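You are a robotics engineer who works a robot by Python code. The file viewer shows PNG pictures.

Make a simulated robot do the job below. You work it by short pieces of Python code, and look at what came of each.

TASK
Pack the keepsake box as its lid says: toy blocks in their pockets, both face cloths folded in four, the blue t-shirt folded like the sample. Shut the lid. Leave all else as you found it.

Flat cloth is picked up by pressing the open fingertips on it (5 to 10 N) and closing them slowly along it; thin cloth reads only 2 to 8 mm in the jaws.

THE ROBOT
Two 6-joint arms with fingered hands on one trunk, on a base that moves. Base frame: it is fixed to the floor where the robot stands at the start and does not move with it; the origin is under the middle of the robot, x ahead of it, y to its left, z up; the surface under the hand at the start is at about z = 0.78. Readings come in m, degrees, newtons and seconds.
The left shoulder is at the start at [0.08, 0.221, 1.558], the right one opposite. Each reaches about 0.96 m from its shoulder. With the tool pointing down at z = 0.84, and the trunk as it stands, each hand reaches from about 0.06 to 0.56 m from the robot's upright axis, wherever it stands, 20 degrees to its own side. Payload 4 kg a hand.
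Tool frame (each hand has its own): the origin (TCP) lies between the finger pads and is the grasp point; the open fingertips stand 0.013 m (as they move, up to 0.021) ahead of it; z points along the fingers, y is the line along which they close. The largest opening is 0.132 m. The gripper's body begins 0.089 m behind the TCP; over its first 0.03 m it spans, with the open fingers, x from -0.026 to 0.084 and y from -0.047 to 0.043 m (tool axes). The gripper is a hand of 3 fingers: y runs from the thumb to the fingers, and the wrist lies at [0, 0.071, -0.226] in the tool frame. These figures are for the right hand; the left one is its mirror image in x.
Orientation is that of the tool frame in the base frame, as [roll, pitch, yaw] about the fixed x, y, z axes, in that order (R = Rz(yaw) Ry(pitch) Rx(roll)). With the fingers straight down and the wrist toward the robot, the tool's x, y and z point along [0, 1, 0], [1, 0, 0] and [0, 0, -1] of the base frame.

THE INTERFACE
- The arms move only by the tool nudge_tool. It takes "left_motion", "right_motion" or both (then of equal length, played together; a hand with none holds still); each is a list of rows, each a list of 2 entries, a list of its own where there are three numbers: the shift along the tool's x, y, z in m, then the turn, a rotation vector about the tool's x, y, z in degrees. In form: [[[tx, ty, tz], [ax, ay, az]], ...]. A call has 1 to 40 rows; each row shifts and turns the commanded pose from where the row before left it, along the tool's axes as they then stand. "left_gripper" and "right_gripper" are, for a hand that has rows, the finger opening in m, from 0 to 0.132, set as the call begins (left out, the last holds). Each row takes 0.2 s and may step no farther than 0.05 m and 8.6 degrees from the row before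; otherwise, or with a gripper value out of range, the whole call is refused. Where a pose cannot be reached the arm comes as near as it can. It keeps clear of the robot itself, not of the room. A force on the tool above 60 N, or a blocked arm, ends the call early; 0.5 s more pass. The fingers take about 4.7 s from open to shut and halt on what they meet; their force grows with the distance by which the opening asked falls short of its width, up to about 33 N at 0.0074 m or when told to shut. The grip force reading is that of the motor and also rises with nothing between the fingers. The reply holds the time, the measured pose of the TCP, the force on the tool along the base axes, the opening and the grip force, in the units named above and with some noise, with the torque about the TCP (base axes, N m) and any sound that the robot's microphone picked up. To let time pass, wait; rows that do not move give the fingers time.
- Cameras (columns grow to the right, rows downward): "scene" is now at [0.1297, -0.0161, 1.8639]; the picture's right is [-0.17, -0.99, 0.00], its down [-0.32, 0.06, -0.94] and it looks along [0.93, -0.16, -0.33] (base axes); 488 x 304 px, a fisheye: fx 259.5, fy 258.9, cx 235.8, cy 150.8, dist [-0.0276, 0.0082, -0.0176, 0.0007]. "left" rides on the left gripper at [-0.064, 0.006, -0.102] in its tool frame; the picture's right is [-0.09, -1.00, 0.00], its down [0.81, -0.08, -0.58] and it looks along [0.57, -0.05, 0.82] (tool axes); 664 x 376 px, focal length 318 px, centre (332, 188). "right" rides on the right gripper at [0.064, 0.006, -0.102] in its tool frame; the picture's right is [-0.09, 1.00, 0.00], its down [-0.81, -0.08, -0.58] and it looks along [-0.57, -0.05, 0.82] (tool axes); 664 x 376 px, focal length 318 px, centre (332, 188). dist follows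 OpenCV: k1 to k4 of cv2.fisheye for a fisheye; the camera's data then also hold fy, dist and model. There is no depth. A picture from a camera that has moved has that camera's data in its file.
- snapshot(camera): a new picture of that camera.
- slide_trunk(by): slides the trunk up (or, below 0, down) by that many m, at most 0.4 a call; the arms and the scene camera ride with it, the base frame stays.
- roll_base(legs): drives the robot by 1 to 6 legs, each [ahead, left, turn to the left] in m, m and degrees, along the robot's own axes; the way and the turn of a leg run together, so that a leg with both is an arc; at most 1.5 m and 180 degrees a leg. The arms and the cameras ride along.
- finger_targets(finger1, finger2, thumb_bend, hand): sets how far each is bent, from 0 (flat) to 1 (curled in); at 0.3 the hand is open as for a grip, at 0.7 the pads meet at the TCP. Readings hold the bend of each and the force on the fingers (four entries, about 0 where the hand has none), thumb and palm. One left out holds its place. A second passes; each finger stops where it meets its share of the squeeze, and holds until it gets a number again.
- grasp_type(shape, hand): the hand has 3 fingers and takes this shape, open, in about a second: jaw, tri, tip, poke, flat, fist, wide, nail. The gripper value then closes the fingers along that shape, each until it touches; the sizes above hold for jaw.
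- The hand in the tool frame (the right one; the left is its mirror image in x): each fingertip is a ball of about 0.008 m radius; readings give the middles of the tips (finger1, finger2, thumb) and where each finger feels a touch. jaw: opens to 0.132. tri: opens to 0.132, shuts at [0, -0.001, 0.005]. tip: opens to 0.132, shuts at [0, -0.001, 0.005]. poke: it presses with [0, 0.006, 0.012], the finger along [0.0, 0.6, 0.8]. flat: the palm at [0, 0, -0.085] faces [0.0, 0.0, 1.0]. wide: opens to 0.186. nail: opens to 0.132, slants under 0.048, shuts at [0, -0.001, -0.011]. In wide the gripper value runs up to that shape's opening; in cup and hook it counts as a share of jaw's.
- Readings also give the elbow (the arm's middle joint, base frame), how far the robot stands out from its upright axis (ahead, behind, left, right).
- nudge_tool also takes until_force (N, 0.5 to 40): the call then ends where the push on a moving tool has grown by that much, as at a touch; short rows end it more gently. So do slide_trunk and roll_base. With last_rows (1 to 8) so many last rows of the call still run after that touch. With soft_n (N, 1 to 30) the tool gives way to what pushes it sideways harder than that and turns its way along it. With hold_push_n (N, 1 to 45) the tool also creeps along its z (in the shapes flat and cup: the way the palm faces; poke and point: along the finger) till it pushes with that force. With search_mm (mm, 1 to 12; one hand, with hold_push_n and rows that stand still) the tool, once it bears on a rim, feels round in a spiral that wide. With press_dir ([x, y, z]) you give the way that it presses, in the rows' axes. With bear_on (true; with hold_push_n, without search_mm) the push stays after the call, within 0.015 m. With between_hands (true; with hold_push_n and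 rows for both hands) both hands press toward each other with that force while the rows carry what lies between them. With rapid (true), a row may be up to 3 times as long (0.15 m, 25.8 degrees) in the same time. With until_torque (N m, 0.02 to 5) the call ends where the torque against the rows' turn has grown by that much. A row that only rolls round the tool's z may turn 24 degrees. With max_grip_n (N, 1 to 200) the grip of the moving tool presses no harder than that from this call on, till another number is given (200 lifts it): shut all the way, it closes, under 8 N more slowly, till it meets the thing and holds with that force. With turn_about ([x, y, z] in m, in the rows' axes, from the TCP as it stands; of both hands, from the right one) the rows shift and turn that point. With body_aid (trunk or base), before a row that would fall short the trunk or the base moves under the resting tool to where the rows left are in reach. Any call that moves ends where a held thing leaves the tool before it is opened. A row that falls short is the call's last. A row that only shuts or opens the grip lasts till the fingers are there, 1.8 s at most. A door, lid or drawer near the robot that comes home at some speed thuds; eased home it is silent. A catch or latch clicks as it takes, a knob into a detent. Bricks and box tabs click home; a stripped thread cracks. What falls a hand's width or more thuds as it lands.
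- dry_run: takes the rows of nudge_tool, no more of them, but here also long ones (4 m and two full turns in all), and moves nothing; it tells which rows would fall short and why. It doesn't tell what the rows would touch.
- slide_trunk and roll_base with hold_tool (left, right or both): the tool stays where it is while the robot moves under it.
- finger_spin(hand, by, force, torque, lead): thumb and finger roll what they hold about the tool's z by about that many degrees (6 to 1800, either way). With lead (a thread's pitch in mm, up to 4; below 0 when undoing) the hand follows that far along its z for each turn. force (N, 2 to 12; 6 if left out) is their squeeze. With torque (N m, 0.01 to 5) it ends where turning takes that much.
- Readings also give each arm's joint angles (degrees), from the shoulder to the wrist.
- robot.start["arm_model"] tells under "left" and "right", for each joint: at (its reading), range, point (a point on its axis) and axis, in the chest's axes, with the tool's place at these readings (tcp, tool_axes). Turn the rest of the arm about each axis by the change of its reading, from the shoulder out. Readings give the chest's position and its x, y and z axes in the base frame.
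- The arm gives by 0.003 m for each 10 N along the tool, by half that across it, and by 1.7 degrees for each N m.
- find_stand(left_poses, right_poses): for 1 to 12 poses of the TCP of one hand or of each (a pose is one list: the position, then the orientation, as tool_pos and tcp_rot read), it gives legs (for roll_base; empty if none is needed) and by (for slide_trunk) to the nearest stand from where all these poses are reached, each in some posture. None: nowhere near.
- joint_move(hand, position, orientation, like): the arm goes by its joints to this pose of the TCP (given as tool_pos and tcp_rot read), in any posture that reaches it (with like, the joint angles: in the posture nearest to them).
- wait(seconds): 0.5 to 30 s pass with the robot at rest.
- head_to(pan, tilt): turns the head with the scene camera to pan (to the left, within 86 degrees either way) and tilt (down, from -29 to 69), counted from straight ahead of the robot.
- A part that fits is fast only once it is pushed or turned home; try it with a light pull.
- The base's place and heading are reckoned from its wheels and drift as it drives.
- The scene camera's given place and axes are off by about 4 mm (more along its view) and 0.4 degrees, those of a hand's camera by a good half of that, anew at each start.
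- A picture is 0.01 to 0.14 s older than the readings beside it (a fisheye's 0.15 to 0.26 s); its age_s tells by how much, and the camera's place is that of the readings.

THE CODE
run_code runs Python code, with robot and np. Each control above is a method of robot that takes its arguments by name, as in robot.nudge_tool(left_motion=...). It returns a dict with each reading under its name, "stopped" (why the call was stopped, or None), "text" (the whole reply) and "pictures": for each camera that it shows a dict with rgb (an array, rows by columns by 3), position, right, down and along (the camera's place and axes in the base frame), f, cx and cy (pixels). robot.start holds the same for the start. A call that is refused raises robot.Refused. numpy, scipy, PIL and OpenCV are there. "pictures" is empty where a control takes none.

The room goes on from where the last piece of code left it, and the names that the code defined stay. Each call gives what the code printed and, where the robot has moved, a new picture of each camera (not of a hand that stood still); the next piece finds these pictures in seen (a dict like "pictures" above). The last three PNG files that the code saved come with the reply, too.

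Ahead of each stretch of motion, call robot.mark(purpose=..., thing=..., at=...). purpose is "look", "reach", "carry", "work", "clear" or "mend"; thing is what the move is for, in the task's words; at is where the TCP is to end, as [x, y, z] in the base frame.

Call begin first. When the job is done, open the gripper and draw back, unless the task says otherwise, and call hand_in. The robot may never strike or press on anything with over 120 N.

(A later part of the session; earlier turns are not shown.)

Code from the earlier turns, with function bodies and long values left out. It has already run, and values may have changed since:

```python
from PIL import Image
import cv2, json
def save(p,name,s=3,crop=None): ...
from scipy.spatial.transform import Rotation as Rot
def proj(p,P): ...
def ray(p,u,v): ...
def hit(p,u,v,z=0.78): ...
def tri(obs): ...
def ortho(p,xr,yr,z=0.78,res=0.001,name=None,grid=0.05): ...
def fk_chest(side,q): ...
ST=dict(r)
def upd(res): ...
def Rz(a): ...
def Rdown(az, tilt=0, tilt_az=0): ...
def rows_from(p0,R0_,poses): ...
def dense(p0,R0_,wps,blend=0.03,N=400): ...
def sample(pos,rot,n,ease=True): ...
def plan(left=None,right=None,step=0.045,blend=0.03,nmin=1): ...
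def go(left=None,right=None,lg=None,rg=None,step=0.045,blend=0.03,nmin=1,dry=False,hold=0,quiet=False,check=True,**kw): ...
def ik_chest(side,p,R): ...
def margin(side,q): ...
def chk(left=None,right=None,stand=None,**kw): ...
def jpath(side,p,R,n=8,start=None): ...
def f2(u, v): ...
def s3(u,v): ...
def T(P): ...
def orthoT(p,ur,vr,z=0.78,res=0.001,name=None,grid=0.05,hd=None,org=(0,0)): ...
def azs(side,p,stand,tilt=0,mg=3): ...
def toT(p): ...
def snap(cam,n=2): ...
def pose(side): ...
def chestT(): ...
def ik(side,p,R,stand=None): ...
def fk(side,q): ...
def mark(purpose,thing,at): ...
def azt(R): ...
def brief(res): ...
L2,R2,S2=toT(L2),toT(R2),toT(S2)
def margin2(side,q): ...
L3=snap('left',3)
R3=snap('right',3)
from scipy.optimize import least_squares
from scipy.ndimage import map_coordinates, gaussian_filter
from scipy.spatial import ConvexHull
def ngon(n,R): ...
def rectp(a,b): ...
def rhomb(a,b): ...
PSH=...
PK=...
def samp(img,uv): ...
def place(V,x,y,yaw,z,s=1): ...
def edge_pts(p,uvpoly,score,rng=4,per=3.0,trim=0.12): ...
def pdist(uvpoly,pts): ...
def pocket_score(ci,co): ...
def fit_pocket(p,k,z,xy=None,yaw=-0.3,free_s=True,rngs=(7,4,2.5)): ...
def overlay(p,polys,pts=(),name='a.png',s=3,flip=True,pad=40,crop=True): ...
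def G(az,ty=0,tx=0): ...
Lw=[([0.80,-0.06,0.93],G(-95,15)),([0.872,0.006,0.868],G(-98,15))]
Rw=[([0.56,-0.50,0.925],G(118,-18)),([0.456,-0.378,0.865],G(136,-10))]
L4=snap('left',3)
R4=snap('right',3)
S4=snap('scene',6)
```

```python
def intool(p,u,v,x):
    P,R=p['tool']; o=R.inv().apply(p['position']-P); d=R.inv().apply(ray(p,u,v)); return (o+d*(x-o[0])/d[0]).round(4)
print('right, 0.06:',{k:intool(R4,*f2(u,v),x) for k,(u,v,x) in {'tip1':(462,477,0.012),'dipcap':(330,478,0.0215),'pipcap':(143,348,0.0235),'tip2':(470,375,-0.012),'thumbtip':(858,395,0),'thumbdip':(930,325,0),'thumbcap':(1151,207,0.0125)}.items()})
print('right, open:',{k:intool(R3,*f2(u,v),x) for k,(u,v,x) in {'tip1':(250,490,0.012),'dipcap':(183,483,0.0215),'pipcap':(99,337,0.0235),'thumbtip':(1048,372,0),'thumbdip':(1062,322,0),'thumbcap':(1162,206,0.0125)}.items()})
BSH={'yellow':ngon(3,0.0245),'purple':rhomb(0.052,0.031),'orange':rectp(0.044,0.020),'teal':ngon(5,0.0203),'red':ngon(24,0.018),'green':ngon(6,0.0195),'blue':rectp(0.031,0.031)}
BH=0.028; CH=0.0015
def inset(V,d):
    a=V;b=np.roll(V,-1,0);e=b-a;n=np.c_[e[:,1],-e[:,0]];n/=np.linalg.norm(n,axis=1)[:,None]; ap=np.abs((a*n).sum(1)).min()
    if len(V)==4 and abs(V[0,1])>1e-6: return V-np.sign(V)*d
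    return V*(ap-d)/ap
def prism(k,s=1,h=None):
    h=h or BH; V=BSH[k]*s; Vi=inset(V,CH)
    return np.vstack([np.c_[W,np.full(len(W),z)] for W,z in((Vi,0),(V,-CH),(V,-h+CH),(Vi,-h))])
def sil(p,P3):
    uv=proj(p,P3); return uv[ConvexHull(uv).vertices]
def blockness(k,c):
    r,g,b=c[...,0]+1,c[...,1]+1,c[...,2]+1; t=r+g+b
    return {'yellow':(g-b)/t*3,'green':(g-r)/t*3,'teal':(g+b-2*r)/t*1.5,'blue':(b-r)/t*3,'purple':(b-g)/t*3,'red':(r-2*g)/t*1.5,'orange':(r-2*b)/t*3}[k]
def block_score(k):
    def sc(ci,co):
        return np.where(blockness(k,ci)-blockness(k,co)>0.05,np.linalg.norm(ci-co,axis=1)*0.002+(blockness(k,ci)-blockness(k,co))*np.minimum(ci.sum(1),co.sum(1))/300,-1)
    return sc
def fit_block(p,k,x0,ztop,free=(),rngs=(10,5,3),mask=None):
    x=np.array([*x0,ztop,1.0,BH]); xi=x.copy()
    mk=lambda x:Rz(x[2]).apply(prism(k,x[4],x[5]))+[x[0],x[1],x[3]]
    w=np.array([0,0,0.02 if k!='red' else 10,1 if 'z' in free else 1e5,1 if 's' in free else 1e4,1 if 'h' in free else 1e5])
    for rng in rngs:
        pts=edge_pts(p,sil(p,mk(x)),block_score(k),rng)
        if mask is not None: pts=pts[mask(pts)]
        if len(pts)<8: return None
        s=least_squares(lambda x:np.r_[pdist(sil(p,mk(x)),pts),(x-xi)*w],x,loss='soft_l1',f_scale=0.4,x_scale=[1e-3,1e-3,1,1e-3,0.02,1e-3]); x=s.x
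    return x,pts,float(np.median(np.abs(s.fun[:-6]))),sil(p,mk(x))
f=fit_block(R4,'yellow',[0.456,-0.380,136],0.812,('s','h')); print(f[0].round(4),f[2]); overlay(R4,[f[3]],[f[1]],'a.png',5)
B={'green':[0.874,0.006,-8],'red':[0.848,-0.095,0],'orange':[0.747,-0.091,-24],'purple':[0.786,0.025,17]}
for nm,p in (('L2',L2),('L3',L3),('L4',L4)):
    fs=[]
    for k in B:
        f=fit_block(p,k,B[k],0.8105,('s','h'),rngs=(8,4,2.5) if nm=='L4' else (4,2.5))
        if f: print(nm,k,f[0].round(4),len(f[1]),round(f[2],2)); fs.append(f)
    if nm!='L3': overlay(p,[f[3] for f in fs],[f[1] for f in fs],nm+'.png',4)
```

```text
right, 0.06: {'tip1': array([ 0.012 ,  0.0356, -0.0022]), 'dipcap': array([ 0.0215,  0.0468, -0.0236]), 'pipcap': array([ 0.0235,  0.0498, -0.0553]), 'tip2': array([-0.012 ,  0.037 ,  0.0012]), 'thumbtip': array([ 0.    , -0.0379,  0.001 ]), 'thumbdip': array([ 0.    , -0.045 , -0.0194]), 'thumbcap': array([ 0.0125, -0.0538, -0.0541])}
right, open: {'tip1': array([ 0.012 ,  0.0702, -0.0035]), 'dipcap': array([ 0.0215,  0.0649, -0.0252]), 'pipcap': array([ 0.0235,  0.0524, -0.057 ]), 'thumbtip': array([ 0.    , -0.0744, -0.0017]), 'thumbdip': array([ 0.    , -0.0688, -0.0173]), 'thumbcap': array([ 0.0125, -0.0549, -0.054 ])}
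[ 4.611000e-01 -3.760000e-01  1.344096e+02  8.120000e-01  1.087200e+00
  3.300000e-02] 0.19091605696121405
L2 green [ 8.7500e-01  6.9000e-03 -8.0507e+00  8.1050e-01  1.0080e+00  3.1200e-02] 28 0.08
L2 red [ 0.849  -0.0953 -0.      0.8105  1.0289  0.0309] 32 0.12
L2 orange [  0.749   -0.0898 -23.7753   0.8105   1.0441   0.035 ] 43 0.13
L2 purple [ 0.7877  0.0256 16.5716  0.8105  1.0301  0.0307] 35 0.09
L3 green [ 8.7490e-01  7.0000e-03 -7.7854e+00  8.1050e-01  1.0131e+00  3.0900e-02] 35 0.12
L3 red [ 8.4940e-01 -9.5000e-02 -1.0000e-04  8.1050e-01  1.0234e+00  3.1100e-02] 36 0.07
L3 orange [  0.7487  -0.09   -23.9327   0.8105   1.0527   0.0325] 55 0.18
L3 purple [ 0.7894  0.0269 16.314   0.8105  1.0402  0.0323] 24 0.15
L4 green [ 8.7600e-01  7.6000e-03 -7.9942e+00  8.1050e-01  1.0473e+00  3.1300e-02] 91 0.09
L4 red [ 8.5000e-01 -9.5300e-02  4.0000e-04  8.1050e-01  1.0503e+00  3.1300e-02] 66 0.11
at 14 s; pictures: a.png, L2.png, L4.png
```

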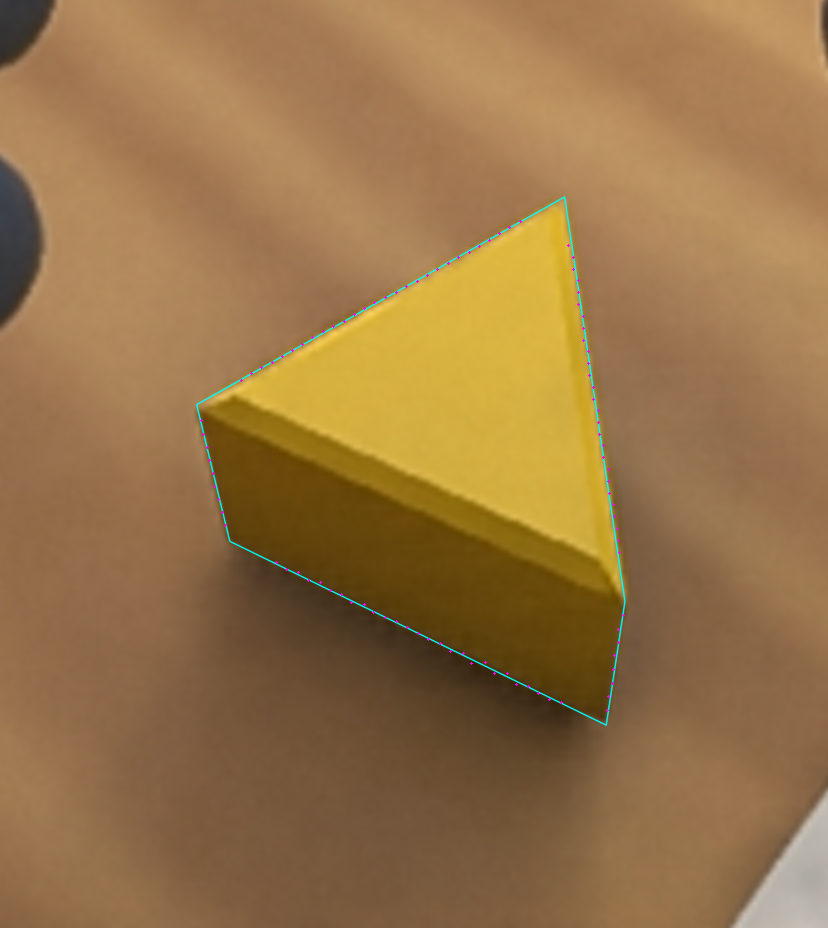

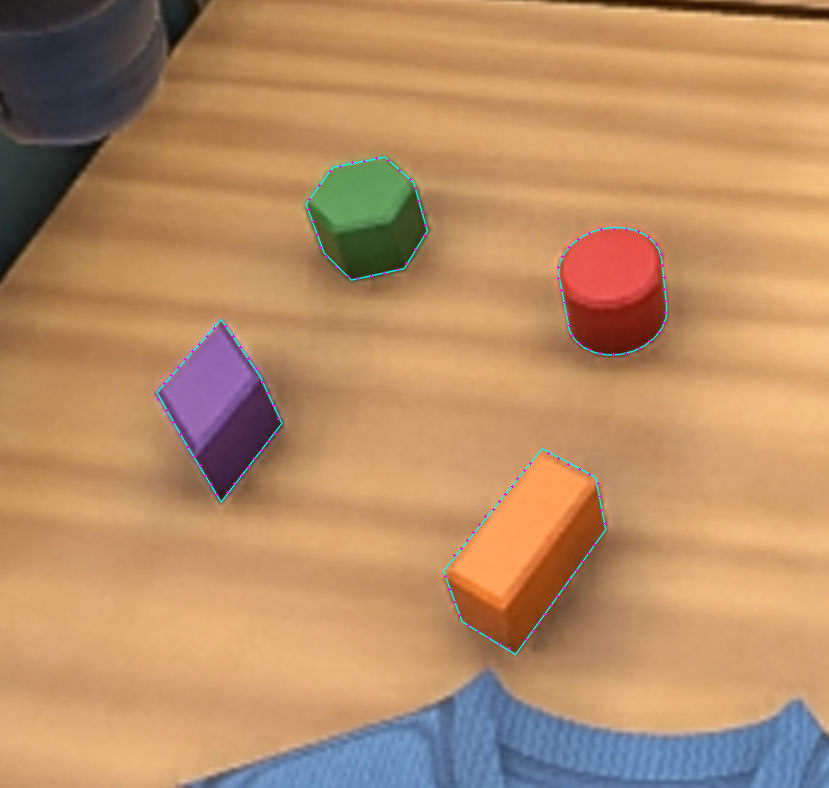

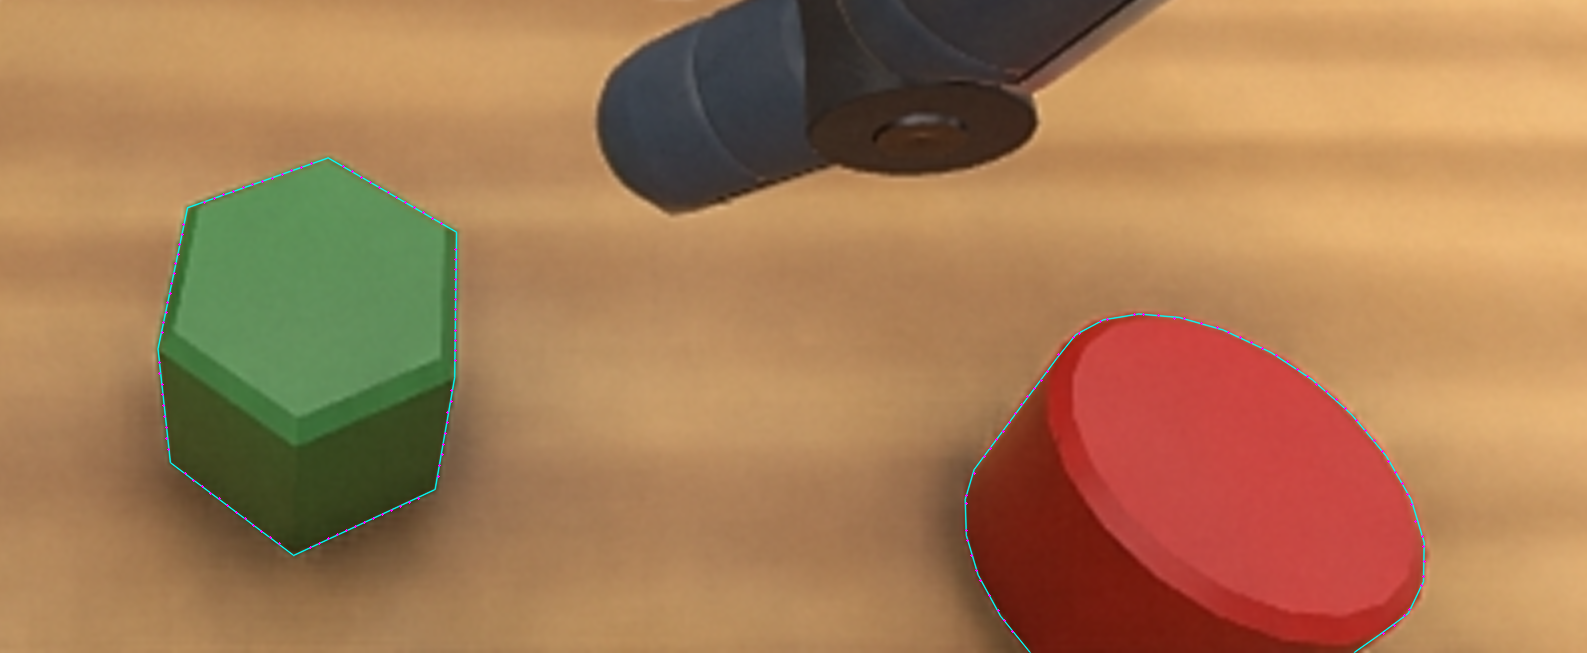

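```python
print('left, 0.058:',{k:intool(L4,*f2(u,v),x) for k,(u,v,x) in {'tip1':(842,487,-0.012),'dipcap':(961,489,-0.0215),'pipcap':(1132,368,-0.0235),'tip2':(836,383,0.012),'thumbtip':(462,402,0),'thumbcap':(170,225,-0.0125)}.items()})
CAL={'left':np.zeros(6),'right':np.zeros(6)}
def cor(p,c=None,e=None):
    if 'side' not in p: return p
    c=CAL[p['side']] if c is None else c
    if e is not None: c=c+e
    R=p['tool'][1]; q=dict(p); q['position']=p['position']+R.apply(c[:3])
    D=Rot.from_rotvec(R.apply(np.radians(c[3:])))
    for k in('right','down','along'): q[k]=D.apply(p[k])
    return q
VIEWS={'L2':L2,'L3':L3,'L4':L4,'R2':R2,'R3':R3,'R4':R4}
OBS=[]  # (view, kind, name, pts)
B['yellow']=[0.4611,-0.376,134.4]; B['blue']=[0.672,-0.41,3]
BH=0.031
def add_block(vn,k,rngs=(5,3,2.5),show=None):
    p=cor(VIEWS[vn]); f=fit_block(p,k,B[k],0.811,('s',),rngs)
    if f is None: print(vn,k,'none');return
    print(vn,k,f[0].round(4),len(f[1]),round(f[2],2)); OBS.append((vn,'b',k,f[1]))
    if show: overlay(p,[f[3]],[f[1]],show,6,pad=20)
    return f
def add_pocket(vn,k,z=0.836,xy=None,rngs=(7,4,2.5)):
    f=fit_pocket(cor(VIEWS[vn]),k,z,xy,rngs=rngs)
    if f is None: print(vn,k,'none');return
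    print(vn,k,f[0].round(4),len(f[1]),round(f[2],2)); OBS.append((vn,'p',k,f[1])); return f
for k in('green','red','orange','purple'): add_block('L2',k)
for k in('green','red','orange'): add_block('L3',k)
for k in('green','red'): add_block('L4',k)
add_block('R4','yellow'); add_block('R4','orange',(6,4,2.5),'a.png'); add_block('L3','blue',(12,6,3),'b.png')
for k in('circ','hex','sq'): add_pocket('R2',k)
for k in PK: add_pocket('R3',k)
for k in('circ','hex'): add_pocket('L2',k,xy=np.array(PK[k])+[-0.002,0.006])
save(R4['rgb'][::-1,::-1],'c.png',5,(180,0,450,170))
```

```text
left, 0.058: {'tip1': array([-0.012 ,  0.0319,  0.0031]), 'dipcap': array([-0.0215,  0.0428, -0.0187]), 'pipcap': array([-0.0235,  0.0464, -0.0512]), 'tip2': array([0.012 , 0.0328, 0.0052]), 'thumbtip': array([ 0.    , -0.0409,  0.0043]), 'thumbcap': array([-0.0125, -0.0573, -0.0509])}
L2 green [ 8.7450e-01  6.6000e-03 -7.9869e+00  8.1100e-01  1.0080e+00  3.1000e-02] 28 0.08
L2 red [ 0.8486 -0.0954 -0.      0.811   1.0263  0.031 ] 32 0.11
L2 orange [  0.7479  -0.0905 -22.8875   0.811    1.0674   0.031 ] 42 0.38
L2 purple [ 0.7874  0.0254 16.4632  0.811   1.0266  0.031 ] 35 0.09
L3 green [ 8.7440e-01  6.6000e-03 -7.8200e+00  8.1100e-01  1.0098e+00  3.1000e-02] 35 0.12
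L3 red [ 8.4870e-01 -9.5200e-02 -1.0000e-04  8.1100e-01  1.0213e+00  3.1000e-02] 36 0.07
L3 orange [  0.7478  -0.0906 -23.3829   0.811    1.0599   0.031 ] 54 0.27
L4 green [ 8.7560e-01  7.6000e-03 -8.0256e+00  8.1100e-01  1.0443e+00  3.1000e-02] 91 0.08
L4 red [ 8.4970e-01 -9.4900e-02  9.0000e-04  8.1100e-01  1.0475e+00  3.1000e-02] 66 0.11
R4 yellow [ 4.611000e-01 -3.757000e-01  1.341548e+02  8.110000e-01  1.109100e+00
  3.100000e-02] 98 0.32
R4 orange [  0.7569  -0.0865 -22.8785   0.811    1.0562   0.031 ] 36 0.33
L3 blue [ 0.6725 -0.4132  4.7156  0.811   1.0688  0.031 ] 36 0.11
R2 circ [ 0.7576 -0.5159  0.0662  1.0013] 31 0.13
R2 hex [ 0.8121 -0.5161 -0.3713  1.0107] 29 0.09
R2 sq [ 0.8668 -0.5165 -0.5371  1.0029] 28 0.1
R3 tri [ 0.695  -0.5115 -0.3936  1.0167] 67 0.12
R3 rh [ 0.6945 -0.5727 -0.4227  1.0289] 47 0.06
R3 rect [ 0.6939 -0.6335 -0.6507  1.0122] 45 0.14
R3 pent [ 0.6933 -0.6938 -0.7143  1.0015] 51 0.22
R3 circ [ 0.7581 -0.5165 -0.2727  1.0016] 31 0.21
R3 hex [ 0.8126 -0.5167 -0.3903  1.0137] 31 0.08
R3 sq [ 0.8672 -0.5171 -0.5599  1.0027] 30 0.08
L2 circ [ 0.7548 -0.5096 -0.3638  0.9888] 26 0.22
L2 hex [ 0.8087 -0.5101 -0.2569  0.9977] 26 0.09
at 14 s; pictures: a.png, b.png, c.png
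```

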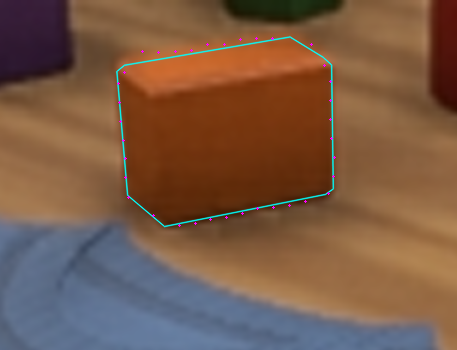

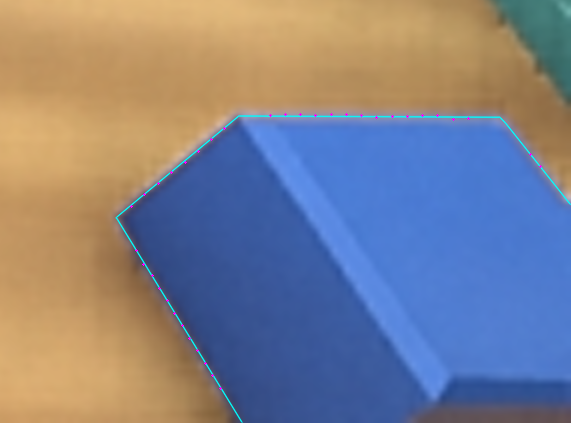

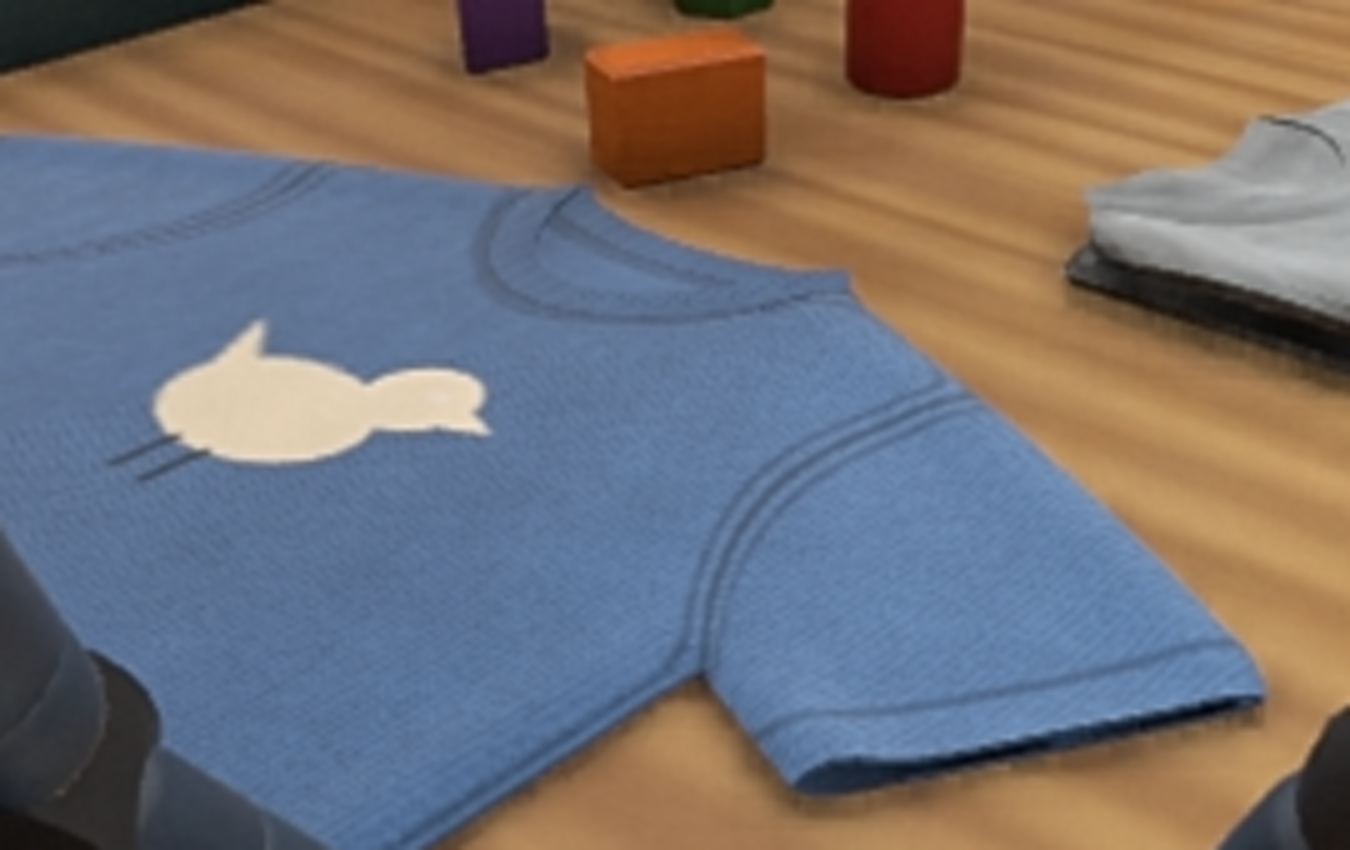

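```python
TIP=[ # view, pixel, tool-frame point
 ('R4',f2(462,477),[0.0122,0.038,0.005]),('R4',f2(470,375),[-0.0124,0.0376,0.0045]),('R4',f2(858,395),[-0.0004,-0.0391,0.004]),
 ('L4',f2(842,487),[-0.0116,0.0373,0.0049]),('L4',f2(836,383),[0.0114,0.0367,0.0052]),('L4',f2(462,402),[0.0002,-0.0379,0.0041])]
HUB=[('R4',f2(330,478),0),('R4',f2(143,348),1),('R4',f2(1151,207),2),('L4',f2(961,489),0),('L4',f2(1132,368),1),('L4',f2(170,225),2)]
HUB0=np.array([[0.0215,0.0465,-0.02],[0.0235,0.05,-0.052],[0.0125,-0.054,-0.052]])
PTS=[[('R4',f2(555,175)),('L4x',None)]]
SOL={}
def ba(verbose=True):
    bk=sorted({o[2] for o in OBS if o[1]=='b'}); pk_=sorted({o[2] for o in OBS if o[1]=='p'}); vs=sorted({o[0] for o in OBS})
    x0=[];sg=[];idx={}
    def add(n,v,s): idx[n]=slice(len(x0),len(x0)+len(v)); x0.extend(v); sg.extend(s)
    for s in('left','right'): add(s,[0]*6,[0.0025]*3+[0.25]*3)
    for v in vs: add(v,[0]*6,[0.0005]*3+[0.12]*3)
    for k in bk: add('b'+k,[*B[k],1.04],[0.02,0.02,20 if k!='red' else 0.01,0.1])
    for k in pk_: add('p'+k,[*PK[k],1.0],[0.02,0.02,0.1])
    add('g',[0.811,0.031,0.835,-0.4,0,0,0],[0.01,0.003,0.01,2,0.3,0.3,0.0015]); add('hub',list(HUB0.ravel()),[0.002]*9)
    x0=np.array(x0,float);sg=np.array(sg,float)
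    def F(x):
        g=x[idx['g']]; r_=[]
        C={v:cor(VIEWS[v],x[idx[VIEWS[v]['side']]],x[idx[v]]) for v in vs}
        for v,kind,k,pts in OBS:
            if kind=='b':
                b=x[idx['b'+k]]; d=pdist(sil(C[v],Rz(b[2]).apply(prism(k,b[3],g[1]))+[b[0],b[1],g[0]]),pts)-g[4]
            else:
                b=x[idx['p'+k]]; d=pdist(proj(C[v],place(PSH[k],b[0],b[1],g[3],g[2],b[2])),pts)-g[5]
            d=np.sign(d)*np.sqrt(2*0.16*(np.sqrt(1+d*d/0.16)-1))
            r_.append(d/0.3*min(1,np.sqrt(12/len(pts))))
        hub=x[idx['hub']].reshape(3,3)
        for v,uv,P in TIP:
            p=VIEWS[v]; c=cor(p,x[idx[p['side']]]); r_.append((proj(c,p['tool'][0]+p['tool'][1].apply(np.array(P)+[0,0,g[6]]))-uv)/1.5)
        for v,uv,i in HUB:
            p=VIEWS[v]; c=cor(p,x[idx[p['side']]]); P=hub[i]*[-1 if p['side']=='left' else 1,1,1]; r_.append((proj(c,p['tool'][0]+p['tool'][1].apply(P))-uv)/2.0)
        return np.r_[np.concatenate(r_),(x-x0)/sg]
    s=least_squares(F,x0,x_scale=sg); x=s.x
    sd=np.sqrt(np.diag(np.linalg.inv(s.jac.T@s.jac)))
    for n in idx: SOL[n]=x[idx[n]]
    for sd_ in('left','right'): CAL[sd_]=x[idx[sd_]]
    if verbose:
        np.set_printoptions(suppress=True,linewidth=160)
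        for n in idx:
            if n!='hub': print(n,x[idx[n]].round(4),'+-',sd[idx[n]].round(4) if n not in vs else '')
        print('cost',s.cost)
ba()
```

```text
left [-0.0017  0.0043 -0.0017  0.0589  0.1072 -0.1003] +- [0.0005 0.0004 0.001  0.1064 0.1308 0.1152]
right [ 0.0019  0.0002  0.0018  0.1903 -0.0539 -0.2487] +- [0.0005 0.0004 0.001  0.1517 0.1141 0.1377]
L2 [ 0.      0.      0.0001  0.048   0.0291 -0.0375] +- 
L3 [ 0.0001 -0.0001 -0.0002  0.0408  0.0422 -0.001 ] +- 
L4 [ 0.      0.0002  0.0001 -0.0796 -0.0188 -0.0025] +- 
R2 [-0.0001  0.      0.      0.0124 -0.0235  0.0181] +- 
R3 [ 0.     -0.     -0.0001  0.0111  0.0006  0.0222] +- 
R4 [ 0.0001  0.0002  0.0001 -0.0051  0.0069 -0.0766] +- 
bblue [ 0.6713 -0.4159  4.295   1.0538] +- [0.001  0.0011 0.6655 0.0143]
bgreen [ 0.8726  0.0036 -7.8872  1.0335] +- [0.0009 0.0006 0.5443 0.0065]
borange [  0.746   -0.094  -23.498    1.0613] +- [0.0007 0.0005 0.5852 0.0066]
bpurple [ 0.7854  0.022  16.5283  1.0398] +- [0.0009 0.0007 0.7234 0.0123]
bred [ 0.8471 -0.0983 -0.      1.0374] +- [0.0008 0.0005 0.01   0.0054]
byellow [  0.4583  -0.3783 134.6856   1.0678] +- [0.0007 0.0006 0.3343 0.0085]
pcirc [ 0.7568 -0.5166  1.0033] +- [0.001  0.0007 0.0089]
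phex [ 0.8113 -0.5168  1.016 ] +- [0.0011 0.0007 0.0112]
ppent [ 0.6931 -0.6943  1.0086] +- [0.001  0.0009 0.0096]
prect [ 0.6932 -0.6337  1.0175] +- [0.0009 0.0007 0.0116]
prh [ 0.6935 -0.5729  1.0315] +- [0.0009 0.0006 0.0091]
psq [ 0.866  -0.517   1.0065] +- [0.0013 0.0008 0.0142]
ptri [ 0.6936 -0.5119  1.017 ] +- [0.0009 0.0006 0.01  ]
g [ 0.8136  0.0317  0.8334 -0.2951 -0.2101 -0.0486  0.0005] +- [0.0011 0.0002 0.0012 0.2495 0.0866 0.1358 0.001 ]
cost 101.15562675653527
at 14 s; pictures: none, as the robot has not moved
```

```python
ZB=0.8136; BH=0.0317; ZI=0.8334; ZT=0.782
def grasp_pos(xy,R,depth): return np.array([xy[0],xy[1],ZB-depth])-R.apply([0,0,0.0046])
Ry_=G(134.7,-8); Rg=G(-97.9,15)
py=grasp_pos(SOL['byellow'],Ry_,0.008); pg=grasp_pos(SOL['bgreen'],Rg,0.0095)
mark("reach","yellow triangle block and green hexagon block",py)
go([(pg+[0,0,0.025],Rg),(pg,Rg)],[(py+[0,0,0.025],Ry_),(py,Ry_)],step=0.02,blend=0.01,lg=0.052,rg=0.05)
print(py,pg)
Z=[[0,0,0],[0,0,0]]
L5=snap('left',2);R5=snap('right',2)
save(L5['rgb'][::-1,::-1],'a.png',3,(180,120,480,340));save(R5['rgb'][::-1,::-1],'b.png',3,(180,120,480,340))
```

```text
t=15.1 stopped=None chest [ 0.17  -0.449  1.42 ]
 L pos [0.8714 0.0039 0.8089] az,tilt (-98.1, 15.0) F [ 0.5 -0.4 -0.2] open 0.0507 grip 0.0 q [18.2, 35.9, 0.0, 41.9, -38.7, -52.9, -92.7]
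 R pos [ 0.4575 -0.3784  0.8106] az,tilt (134.9, 8.2) F [ 0.2 -0.2 -0.4] open 0.0488 grip 0.0 q [-67.4, -5.0, 0.0, 99.9, -40.6, -101.4, -71.4]
[ 0.4577996  -0.37875816  0.81015523] [0.87144226 0.0037315  0.80854326]
at 15 s; pictures: scene, right, left, a.png, b.png
```

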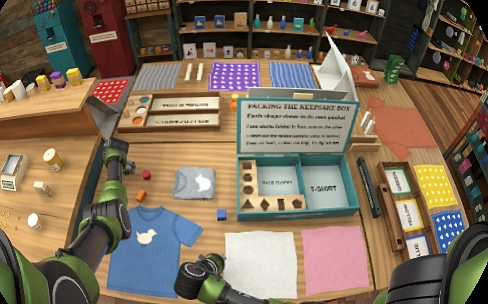

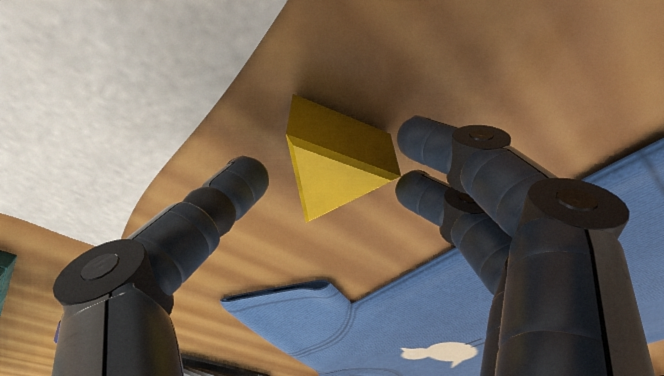

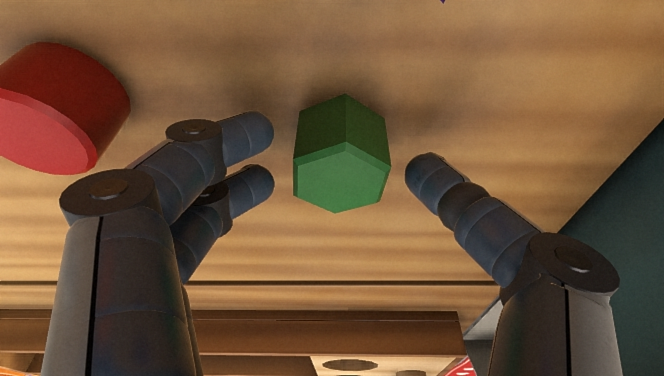

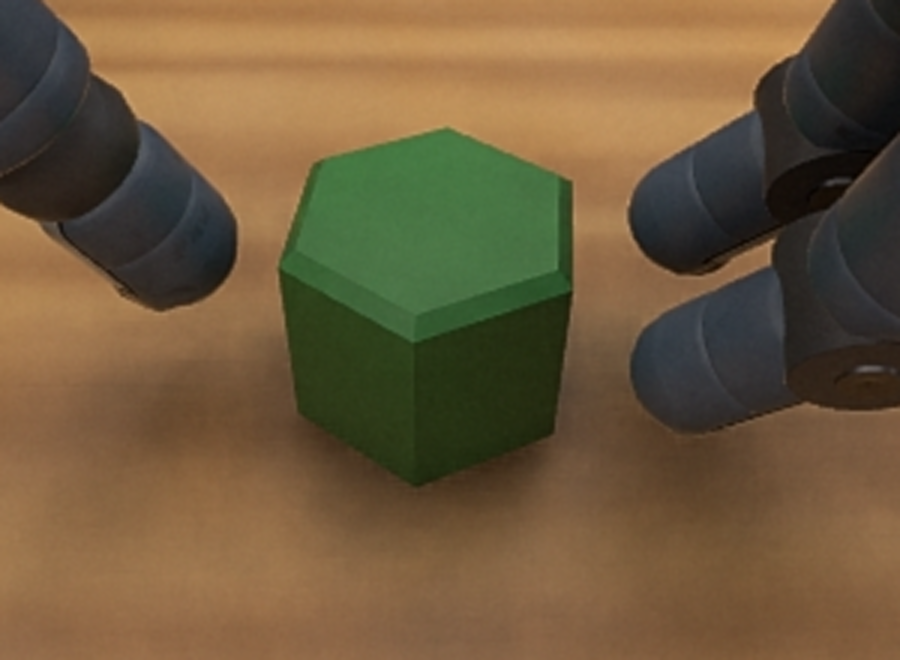

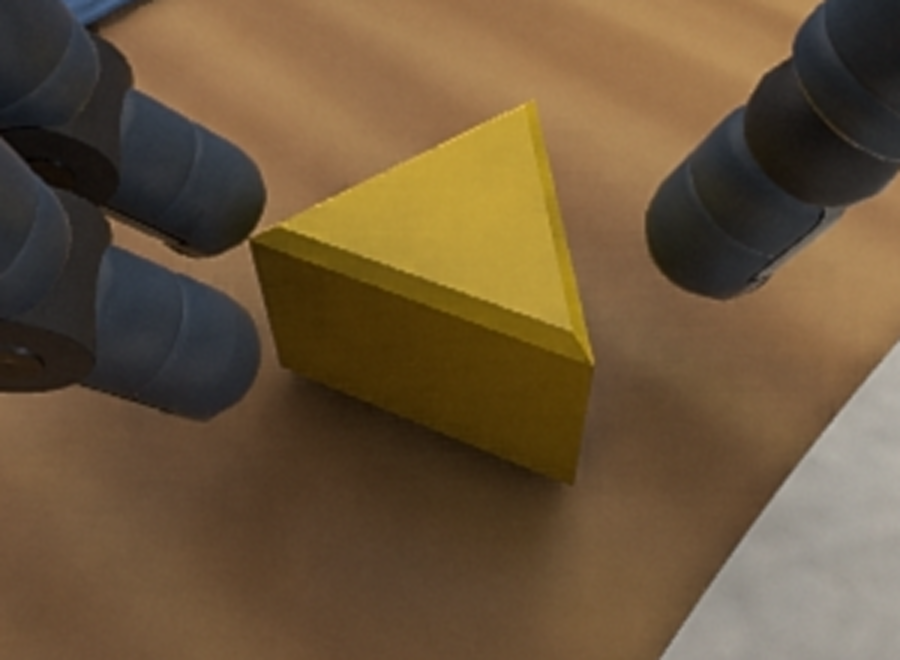

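```python
VIEWS['L5']=L5;VIEWS['R5']=R5
for k in B:
    if 'b'+k in SOL: B[k]=list(SOL['b'+k][:3])
def add_block(vn,k,rngs=(6,3,2.5),show=None):
    p=cor(VIEWS[vn]); f=fit_block(p,k,B[k],ZB,('s',),rngs)
    if f is None: print(vn,k,'none');return
    print(vn,k,f[0].round(4),len(f[1]),round(f[2],2)); OBS.append((vn,'b',k,f[1]))
    if show: overlay(p,[f[3]],[f[1]],show,5,pad=20)
    return f
add_block('L5','green');add_block('R5','yellow');add_block('L5','red')
ba()
mark("work","grip the yellow and green blocks",py)
res=upd(robot.nudge_tool(left_motion=[Z],right_motion=[Z],left_gripper=0,right_gripper=0,max_grip_n=10)); brief(res)
print(res['text'])
```

```text
L5 green [ 0.8726  0.0039 -7.6941  0.8136  1.0292  0.0317] 114 0.27
R5 yellow [  0.4581  -0.3786 134.913    0.8136   1.0518   0.0317] 126 0.19
L5 red [ 0.847  -0.0979 -0.0077  0.8136  1.0355  0.0317] 96 0.41
left [-0.0018  0.0044 -0.0017  0.0847  0.1667 -0.123 ] +- [0.0005 0.0004 0.001  0.0931 0.1182 0.1101]
right [ 0.0019  0.0003  0.0019  0.214  -0.1101 -0.2512] +- [0.0005 0.0004 0.001  0.1448 0.1061 0.1273]
L2 [-0.      0.0001  0.      0.0411  0.0118 -0.0308] +- 
L3 [ 0.     -0.0001 -0.0001  0.0319  0.0297  0.0024] +- 
L4 [ 0.0001  0.     -0.0001 -0.0465 -0.001  -0.0073] +- 
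L5 [ 0.0001  0.0001 -0.     -0.0139  0.0397 -0.012 ] +- 
R2 [-0.0001  0.      0.      0.009  -0.0162  0.0163] +- 
R3 [-0.     -0.     -0.      0.0122  0.0101  0.0298] +- 
R4 [ 0.0001  0.0001  0.0005  0.0077  0.0081 -0.0818] +- 
R5 [-0.      0.0001 -0.0001 -0.0077 -0.0205 -0.0068] +- 
bblue [ 0.6713 -0.4159  4.4864  1.0601] +- [0.001  0.001  0.6544 0.0139]
bgreen [ 0.8729  0.0038 -7.8248  1.0386] +- [0.0008 0.0005 0.3864 0.0053]
borange [  0.7461  -0.094  -23.3636   1.0631] +- [0.0007 0.0004 0.5932 0.0061]
bpurple [ 0.7856  0.0222 16.6367  1.0417] +- [0.0008 0.0006 0.7146 0.0115]
bred [ 0.8473 -0.0982 -0.0001  1.043 ] +- [0.0007 0.0005 0.01   0.004 ]
byellow [  0.4582  -0.3784 134.7161   1.0627] +- [0.0006 0.0005 0.2444 0.0067]
pcirc [ 0.757  -0.5167  1.0028] +- [0.001  0.0006 0.0089]
phex [ 0.8116 -0.5169  1.0156] +- [0.0011 0.0007 0.0111]
ppent [ 0.6933 -0.6943  1.0085] +- [0.0009 0.0009 0.0095]
prect [ 0.6934 -0.6338  1.0167] +- [0.0009 0.0007 0.0114]
prh [ 0.6936 -0.573   1.0309] +- [0.0009 0.0006 0.009 ]
psq [ 0.8664 -0.517   1.0059] +- [0.0013 0.0008 0.0141]
ptri [ 0.6937 -0.512   1.0162] +- [0.0009 0.0006 0.0099]
g [ 0.8135  0.0315  0.8334 -0.2949 -0.2047 -0.0354  0.0005] +- [0.001  0.0001 0.0012 0.245  0.0735 0.135  0.001 ]
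cost 121.45545751979398
t=17.2 stopped=None chest [ 0.17  -0.449  1.42 ]
 L pos [0.8713 0.0038 0.8086] az,tilt (-98.1, 15.0) F [ 0.1 -0.6  0.2] open 0.0325 grip 9.8 q [18.2, 35.9, 0.0, 41.7, -38.8, -52.8, -92.6]
 R pos [ 0.4577 -0.3786  0.8103] az,tilt (134.9, 8.2) F [ 0.2 -0.3 -0.2] open 0.0222 grip 7.1 q [-67.4, -5.0, 0.0, 99.9, -40.6, -101.3, -71.4]
time: 17.2
left_tool_pos: [0.8251, 0.2801, 0.8086]
left_tcp_rot: [-179.8, -15.0, 10.3]
left_wrist_force: [0.3, -0.5, 0.2]
left_mean force: [0.49, -0.39, 0.0]
left_wrist_torque: [0.07, 0.07, 0.02]
left_opening: 0.0325
left_grip_force: 9.8
left_shape: jaw
left_bend: [0.61, 0.6, 0.6]
left_finger forces: [3.9, 4.5, 0.1, 0.1, 8.3, 0.1]
left_fingertips: [[-0.0124, 0.0238, 0.0051], [0.0122, 0.0245, 0.0049], [0.0002, -0.0242, 0.0032]]
left_touch: [[-0.0083, 0.0187, 0.0057], [0.0106, 0.0183, 0.0057], [0.0006, -0.0171, 0.0046]]
left_joint angles: [18.2, 35.9, 0.0, 41.7, -38.8, -52.8, -92.6]
left_elbow: [0.514, 0.0069, 1.139]
right_tool_pos: [0.5542, -0.2138, 0.8103]
right_tcp_rot: [179.9, 8.2, -116.6]
right_wrist_force: [0.3, -0.2, -0.2]
right_mean force: [0.24, -0.2, -0.1]
right_wrist_torque: [0.01, 0.05, 0.01]
right_opening: 0.0222
right_grip_force: 7.1
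right_shape: jaw
right_bend: [0.65, 0.64, 0.63]
right_finger forces: [5.1, 4.8, 0.1, 0.0, 7.3, 0.0]
right_fingertips: [[0.0113, 0.0165, 0.0052], [-0.0125, 0.0191, 0.0049], [-0.0001, -0.0203, 0.0033]]
right_touch: [[0.0078, 0.013, 0.0061], [-0.0056, 0.0163, 0.0038], [-0.0007, -0.0125, 0.0038]]
right_joint angles: [-67.4, -5.0, 0.0, 99.9, -40.6, -101.3, -71.4]
right_elbow: [0.445, -0.555, 1.043]
left joints allow a turn about the tool's z of: [50.0, -20.0]
right joints allow a turn about the tool's z of: [20.0, -90.0]
trunk travel left (down, up): [-0.673, 0.167]
robot x, y, heading: [0.3042, -0.374, 17.4]
stands out: [0.72, 0.29, 0.53, 0.31]
chest position: [0.3037, -0.3718, 1.4198]
chest axes: [[0.9534, 0.3016, -0.0021], [-0.3016, 0.9534, -0.0011], [0.0017, 0.0016, 1.0]]
head pan, tilt: [0.0, 51.9]
at 17 s; pictures: scene, right, left
```

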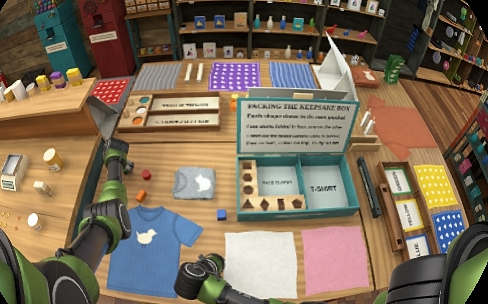

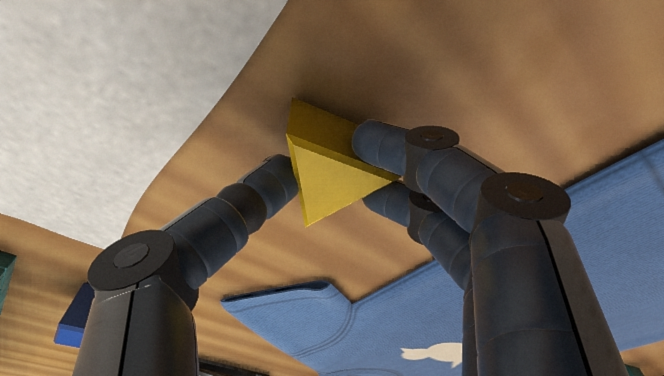

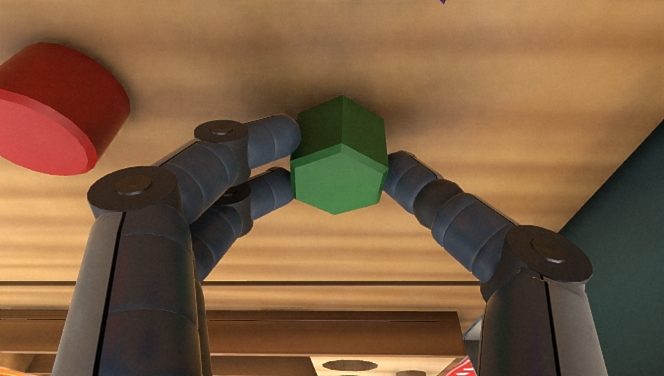

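```python
for k in PK: PK[k]=list(SOL['p'+k][:2]); PSH[k]=PSH[k]*SOL['p'+k][2]
for k in BSH:
    if 'b'+k in SOL: BSH[k]=BSH[k]*SOL['b'+k][3]
OBS_OLD=list(OBS); BH=0.0315; ZB=0.8135
HELD={}
def not_finger(p,uvpoly):
    img=p['rgb'].astype(float); c=uvpoly.mean(0)
    def m(pts):
        d=pts-c; d/=np.linalg.norm(d,axis=1)[:,None]
        co=samp(img,pts+3.0*d)
        return ~((co.max(1)<125)&(co[:,2]>=co[:,0]*0.92)&(co[:,2]>=co[:,1]*0.97))
    return m
def fit_held(p,k,init,on_table=False,name=None,rngs=(7,4,2.5),sz=0.0007,st=1.0):
    # init=(top centre, rotation) in the tool frame
    c=cor(p); P,R=p['tool']; p0=P+R.apply(init[0]); R0_=R*init[1]; M=prism(k)
    mk=lambda x:(Rot.from_rotvec(np.radians(x[3:]))*R0_).apply(M)+p0+x[:3]
    sg=np.array([0.005,0.005,0.0002 if on_table else sz,0.3 if on_table else st,0.3 if on_table else st,10 if k!='red' else 0.01]); x=np.zeros(6)
    for rng in rngs:
        S=sil(c,mk(x)); pts=edge_pts(c,S,block_score(k),rng); pts=pts[not_finger(c,S)(pts)]
        s=least_squares(lambda x:np.r_[(pdist(sil(c,mk(x)),pts)+0.2)*0.5,x/sg*0.4],x,loss='soft_l1',f_scale=0.3,x_scale=[1e-3]*3+[1]*3); x=s.x
    if name: overlay(c,[sil(c,mk(x))],[pts],name,5,pad=45)
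    print('held',k,'shift mm',(x[:3]*1e3).round(2),'turn',x[3:].round(2),len(pts),'res',round(float(np.median(np.abs(s.fun[:-6])))*2,2))
    return R.inv().apply(p0+x[:3]-P), R.inv()*Rot.from_rotvec(np.radians(x[3:]))*R0_
def held_init(side,xy,yaw):
    P,R=pose(side); return R.inv().apply(np.array([xy[0],xy[1],ZB])-P), R.inv()*Rz(yaw)
def tcp_for(k,xy,yaw,zbottom):
    t,Q=HELD[k]; R=Rz(yaw)*Q.inv(); return np.array([xy[0],xy[1],zbottom+BH])-R.apply(t),R
L6=snap('left',3);R6=snap('right',3)
HELD['green']=fit_held(L6,'green',held_init('left',SOL['bgreen'],SOL['bgreen'][2]),True,'a.png')
HELD['yellow']=fit_held(R6,'yellow',held_init('right',SOL['byellow'],SOL['byellow'][2]),True,'b.png')
YAW=-0.3
ph,Rh=tcp_for('yellow',PK['tri'],120+YAW,ZI+0.03)
p0,R0_=pose('right'); pl,Rl=pose('left')
Rw=[(p0+[0.005,-0.003,0.04],R0_*Rot.from_euler('y',-2,degrees=True)),([0.60,-0.46,0.91],G(126,-10)),(ph+[-0.015,0.008,0.012],Rh),(ph,Rh)]
Lw=[(pl+[0,0,0.04],Rl),([0.84,-0.12,0.91],G(-125,15))]
chk(Lw,Rw); print(ph,azt(Rh))
```

```text
held green shift mm [ 0.23 -0.57  0.  ] turn [ 0.55 -0.01  1.46] 86 res 0.15
held yellow shift mm [0.79 0.44 0.15] turn [ 0.06 -1.62  0.29] 97 res 0.45
left margins [41, 48, 54, 53, 52, 50, 49, 46, 44] end [  11.   21.    0.   83.  -20.  -66. -127.]
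right margins [12, 11, 12, 13, 13, 14, 15, 17, 19] end [-28.  10.   0.  96. -39. -96. -97.]
[ 0.69219806 -0.51228318  0.89158809] (119.6, 7.1)
at 17 s; pictures: a.png, b.png
```

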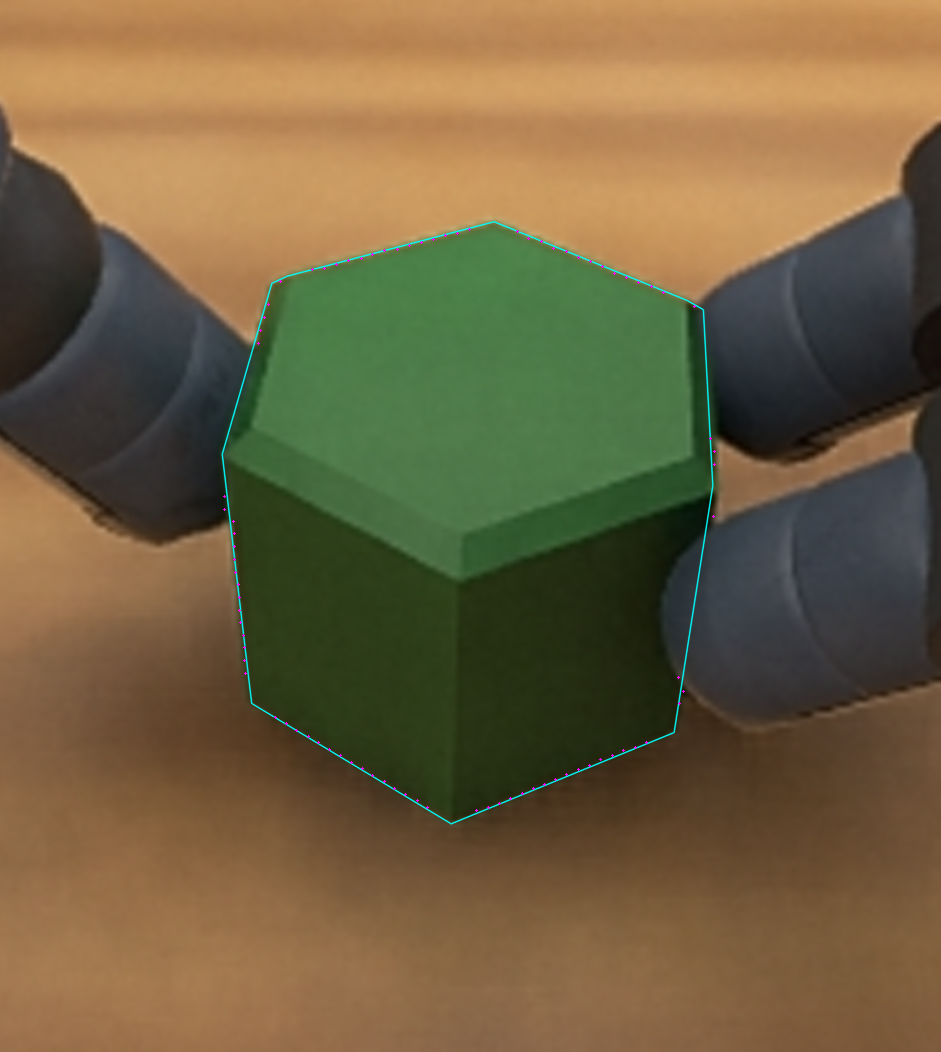

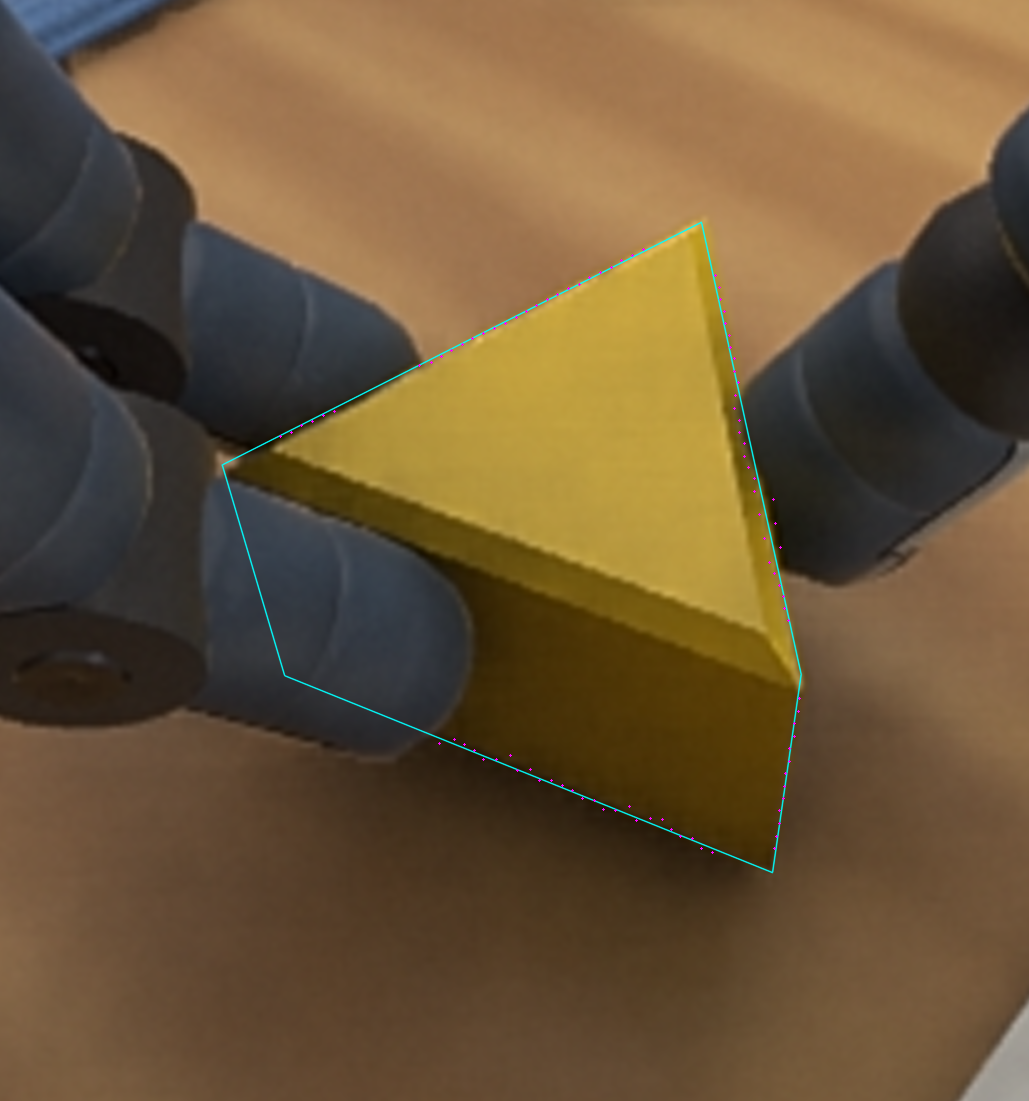

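```python
def fit_box(p,keys,name=None,rngs=(8,4,2.5),extra=()):
    c=cor(p); x=np.zeros(4); ctr=np.mean([PK[k] for k in keys],0)
    def poly(k,x):
        xy=ctr+Rz(x[3]).apply([*(np.array(PK[k])-ctr),0])[:2]+x[:2]
        return proj(c,place(PSH[k],xy[0],xy[1],YAW+x[3],ZI+x[2])),xy
    for rng in rngs:
        pts={}
        for k in keys:
            q=edge_pts(c,poly(k,x)[0],pocket_score,rng)
            for E in extra:
                if len(q): q=q[pdist(E,q)>3]
            pts[k]=q
        s=least_squares(lambda x:np.r_[np.concatenate([pdist(poly(k,x)[0],pts[k])*0.5 for k in keys if len(pts[k])]),x/[0.005,0.005,0.0007,0.5]*0.4],x,loss='soft_l1',f_scale=0.2,x_scale=[1e-3]*3+[1]); x=s.x
    print('box shift mm',(x[:3]*1e3).round(2),'yaw',x[3].round(2),{k:len(v) for k,v in pts.items()},'res',round(float(np.median(np.abs(s.fun[:-4])))*2,2))
    if name: overlay(c,[poly(k,x)[0] for k in keys if len(pts[k])]+list(extra),list(pts.values()),name,3,pad=25)
    return {k:poly(k,x)[1] for k in keys},YAW+x[3],ZI+x[2]
def held_sil(p,k):
    P,R=p['tool'];t,Q=HELD[k]; return sil(cor(p),(R*Q).apply(prism(k))+P+R.apply(t))
mark("carry","yellow triangle block",ph)
go(Lw,Rw)
R7=snap('right',3); L7=snap('left',2)
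HELD['yellow']=fit_held(R7,'yellow',HELD['yellow'],name='a.png')
bx=fit_box(R7,['tri','circ','hex','sq','rh'],'b.png',extra=[held_sil(R7,'yellow')]); print(bx)
```

```text
t=19.6 stopped=None chest [ 0.171 -0.449  1.42 ]
 L pos [ 0.8407 -0.1207  0.9104] az,tilt (-124.5, 15.0) F [ 0.3 -0.2 -0.4] open 0.0296 grip 9.7 q [10.5, 20.2, 0.0, 84.3, -20.7, -67.1, -127.0]
 R pos [ 0.6919 -0.513   0.8922] az,tilt (119.2, 7.0) F [-0.7 -1.   0.1] open 0.0228 grip 7.0 q [-28.5, 9.7, 0.0, 97.0, -38.9, -96.5, -97.4]
held yellow shift mm [-0.66 -0.33  1.1 ] turn [ 0.16 -1.22  0.1 ] 92 res 0.26
box shift mm [1.22 0.09 0.31] yaw 0.01 {'tri': 50, 'circ': 7, 'hex': 29, 'sq': 41, 'rh': 95} res 0.11
({'tri': array([ 0.69494354, -0.51191975]), 'circ': array([ 0.75820599, -0.51660484]), 'hex': array([ 0.81278747, -0.51677772]), 'sq': array([ 0.86759008, -0.51689795]), 'rh': array([ 0.69487196, -0.57290875])}, np.float64(-0.28905484134769327), np.float64(0.8337057125474979))
at 20 s; pictures: scene, right, left, a.png, b.png
```

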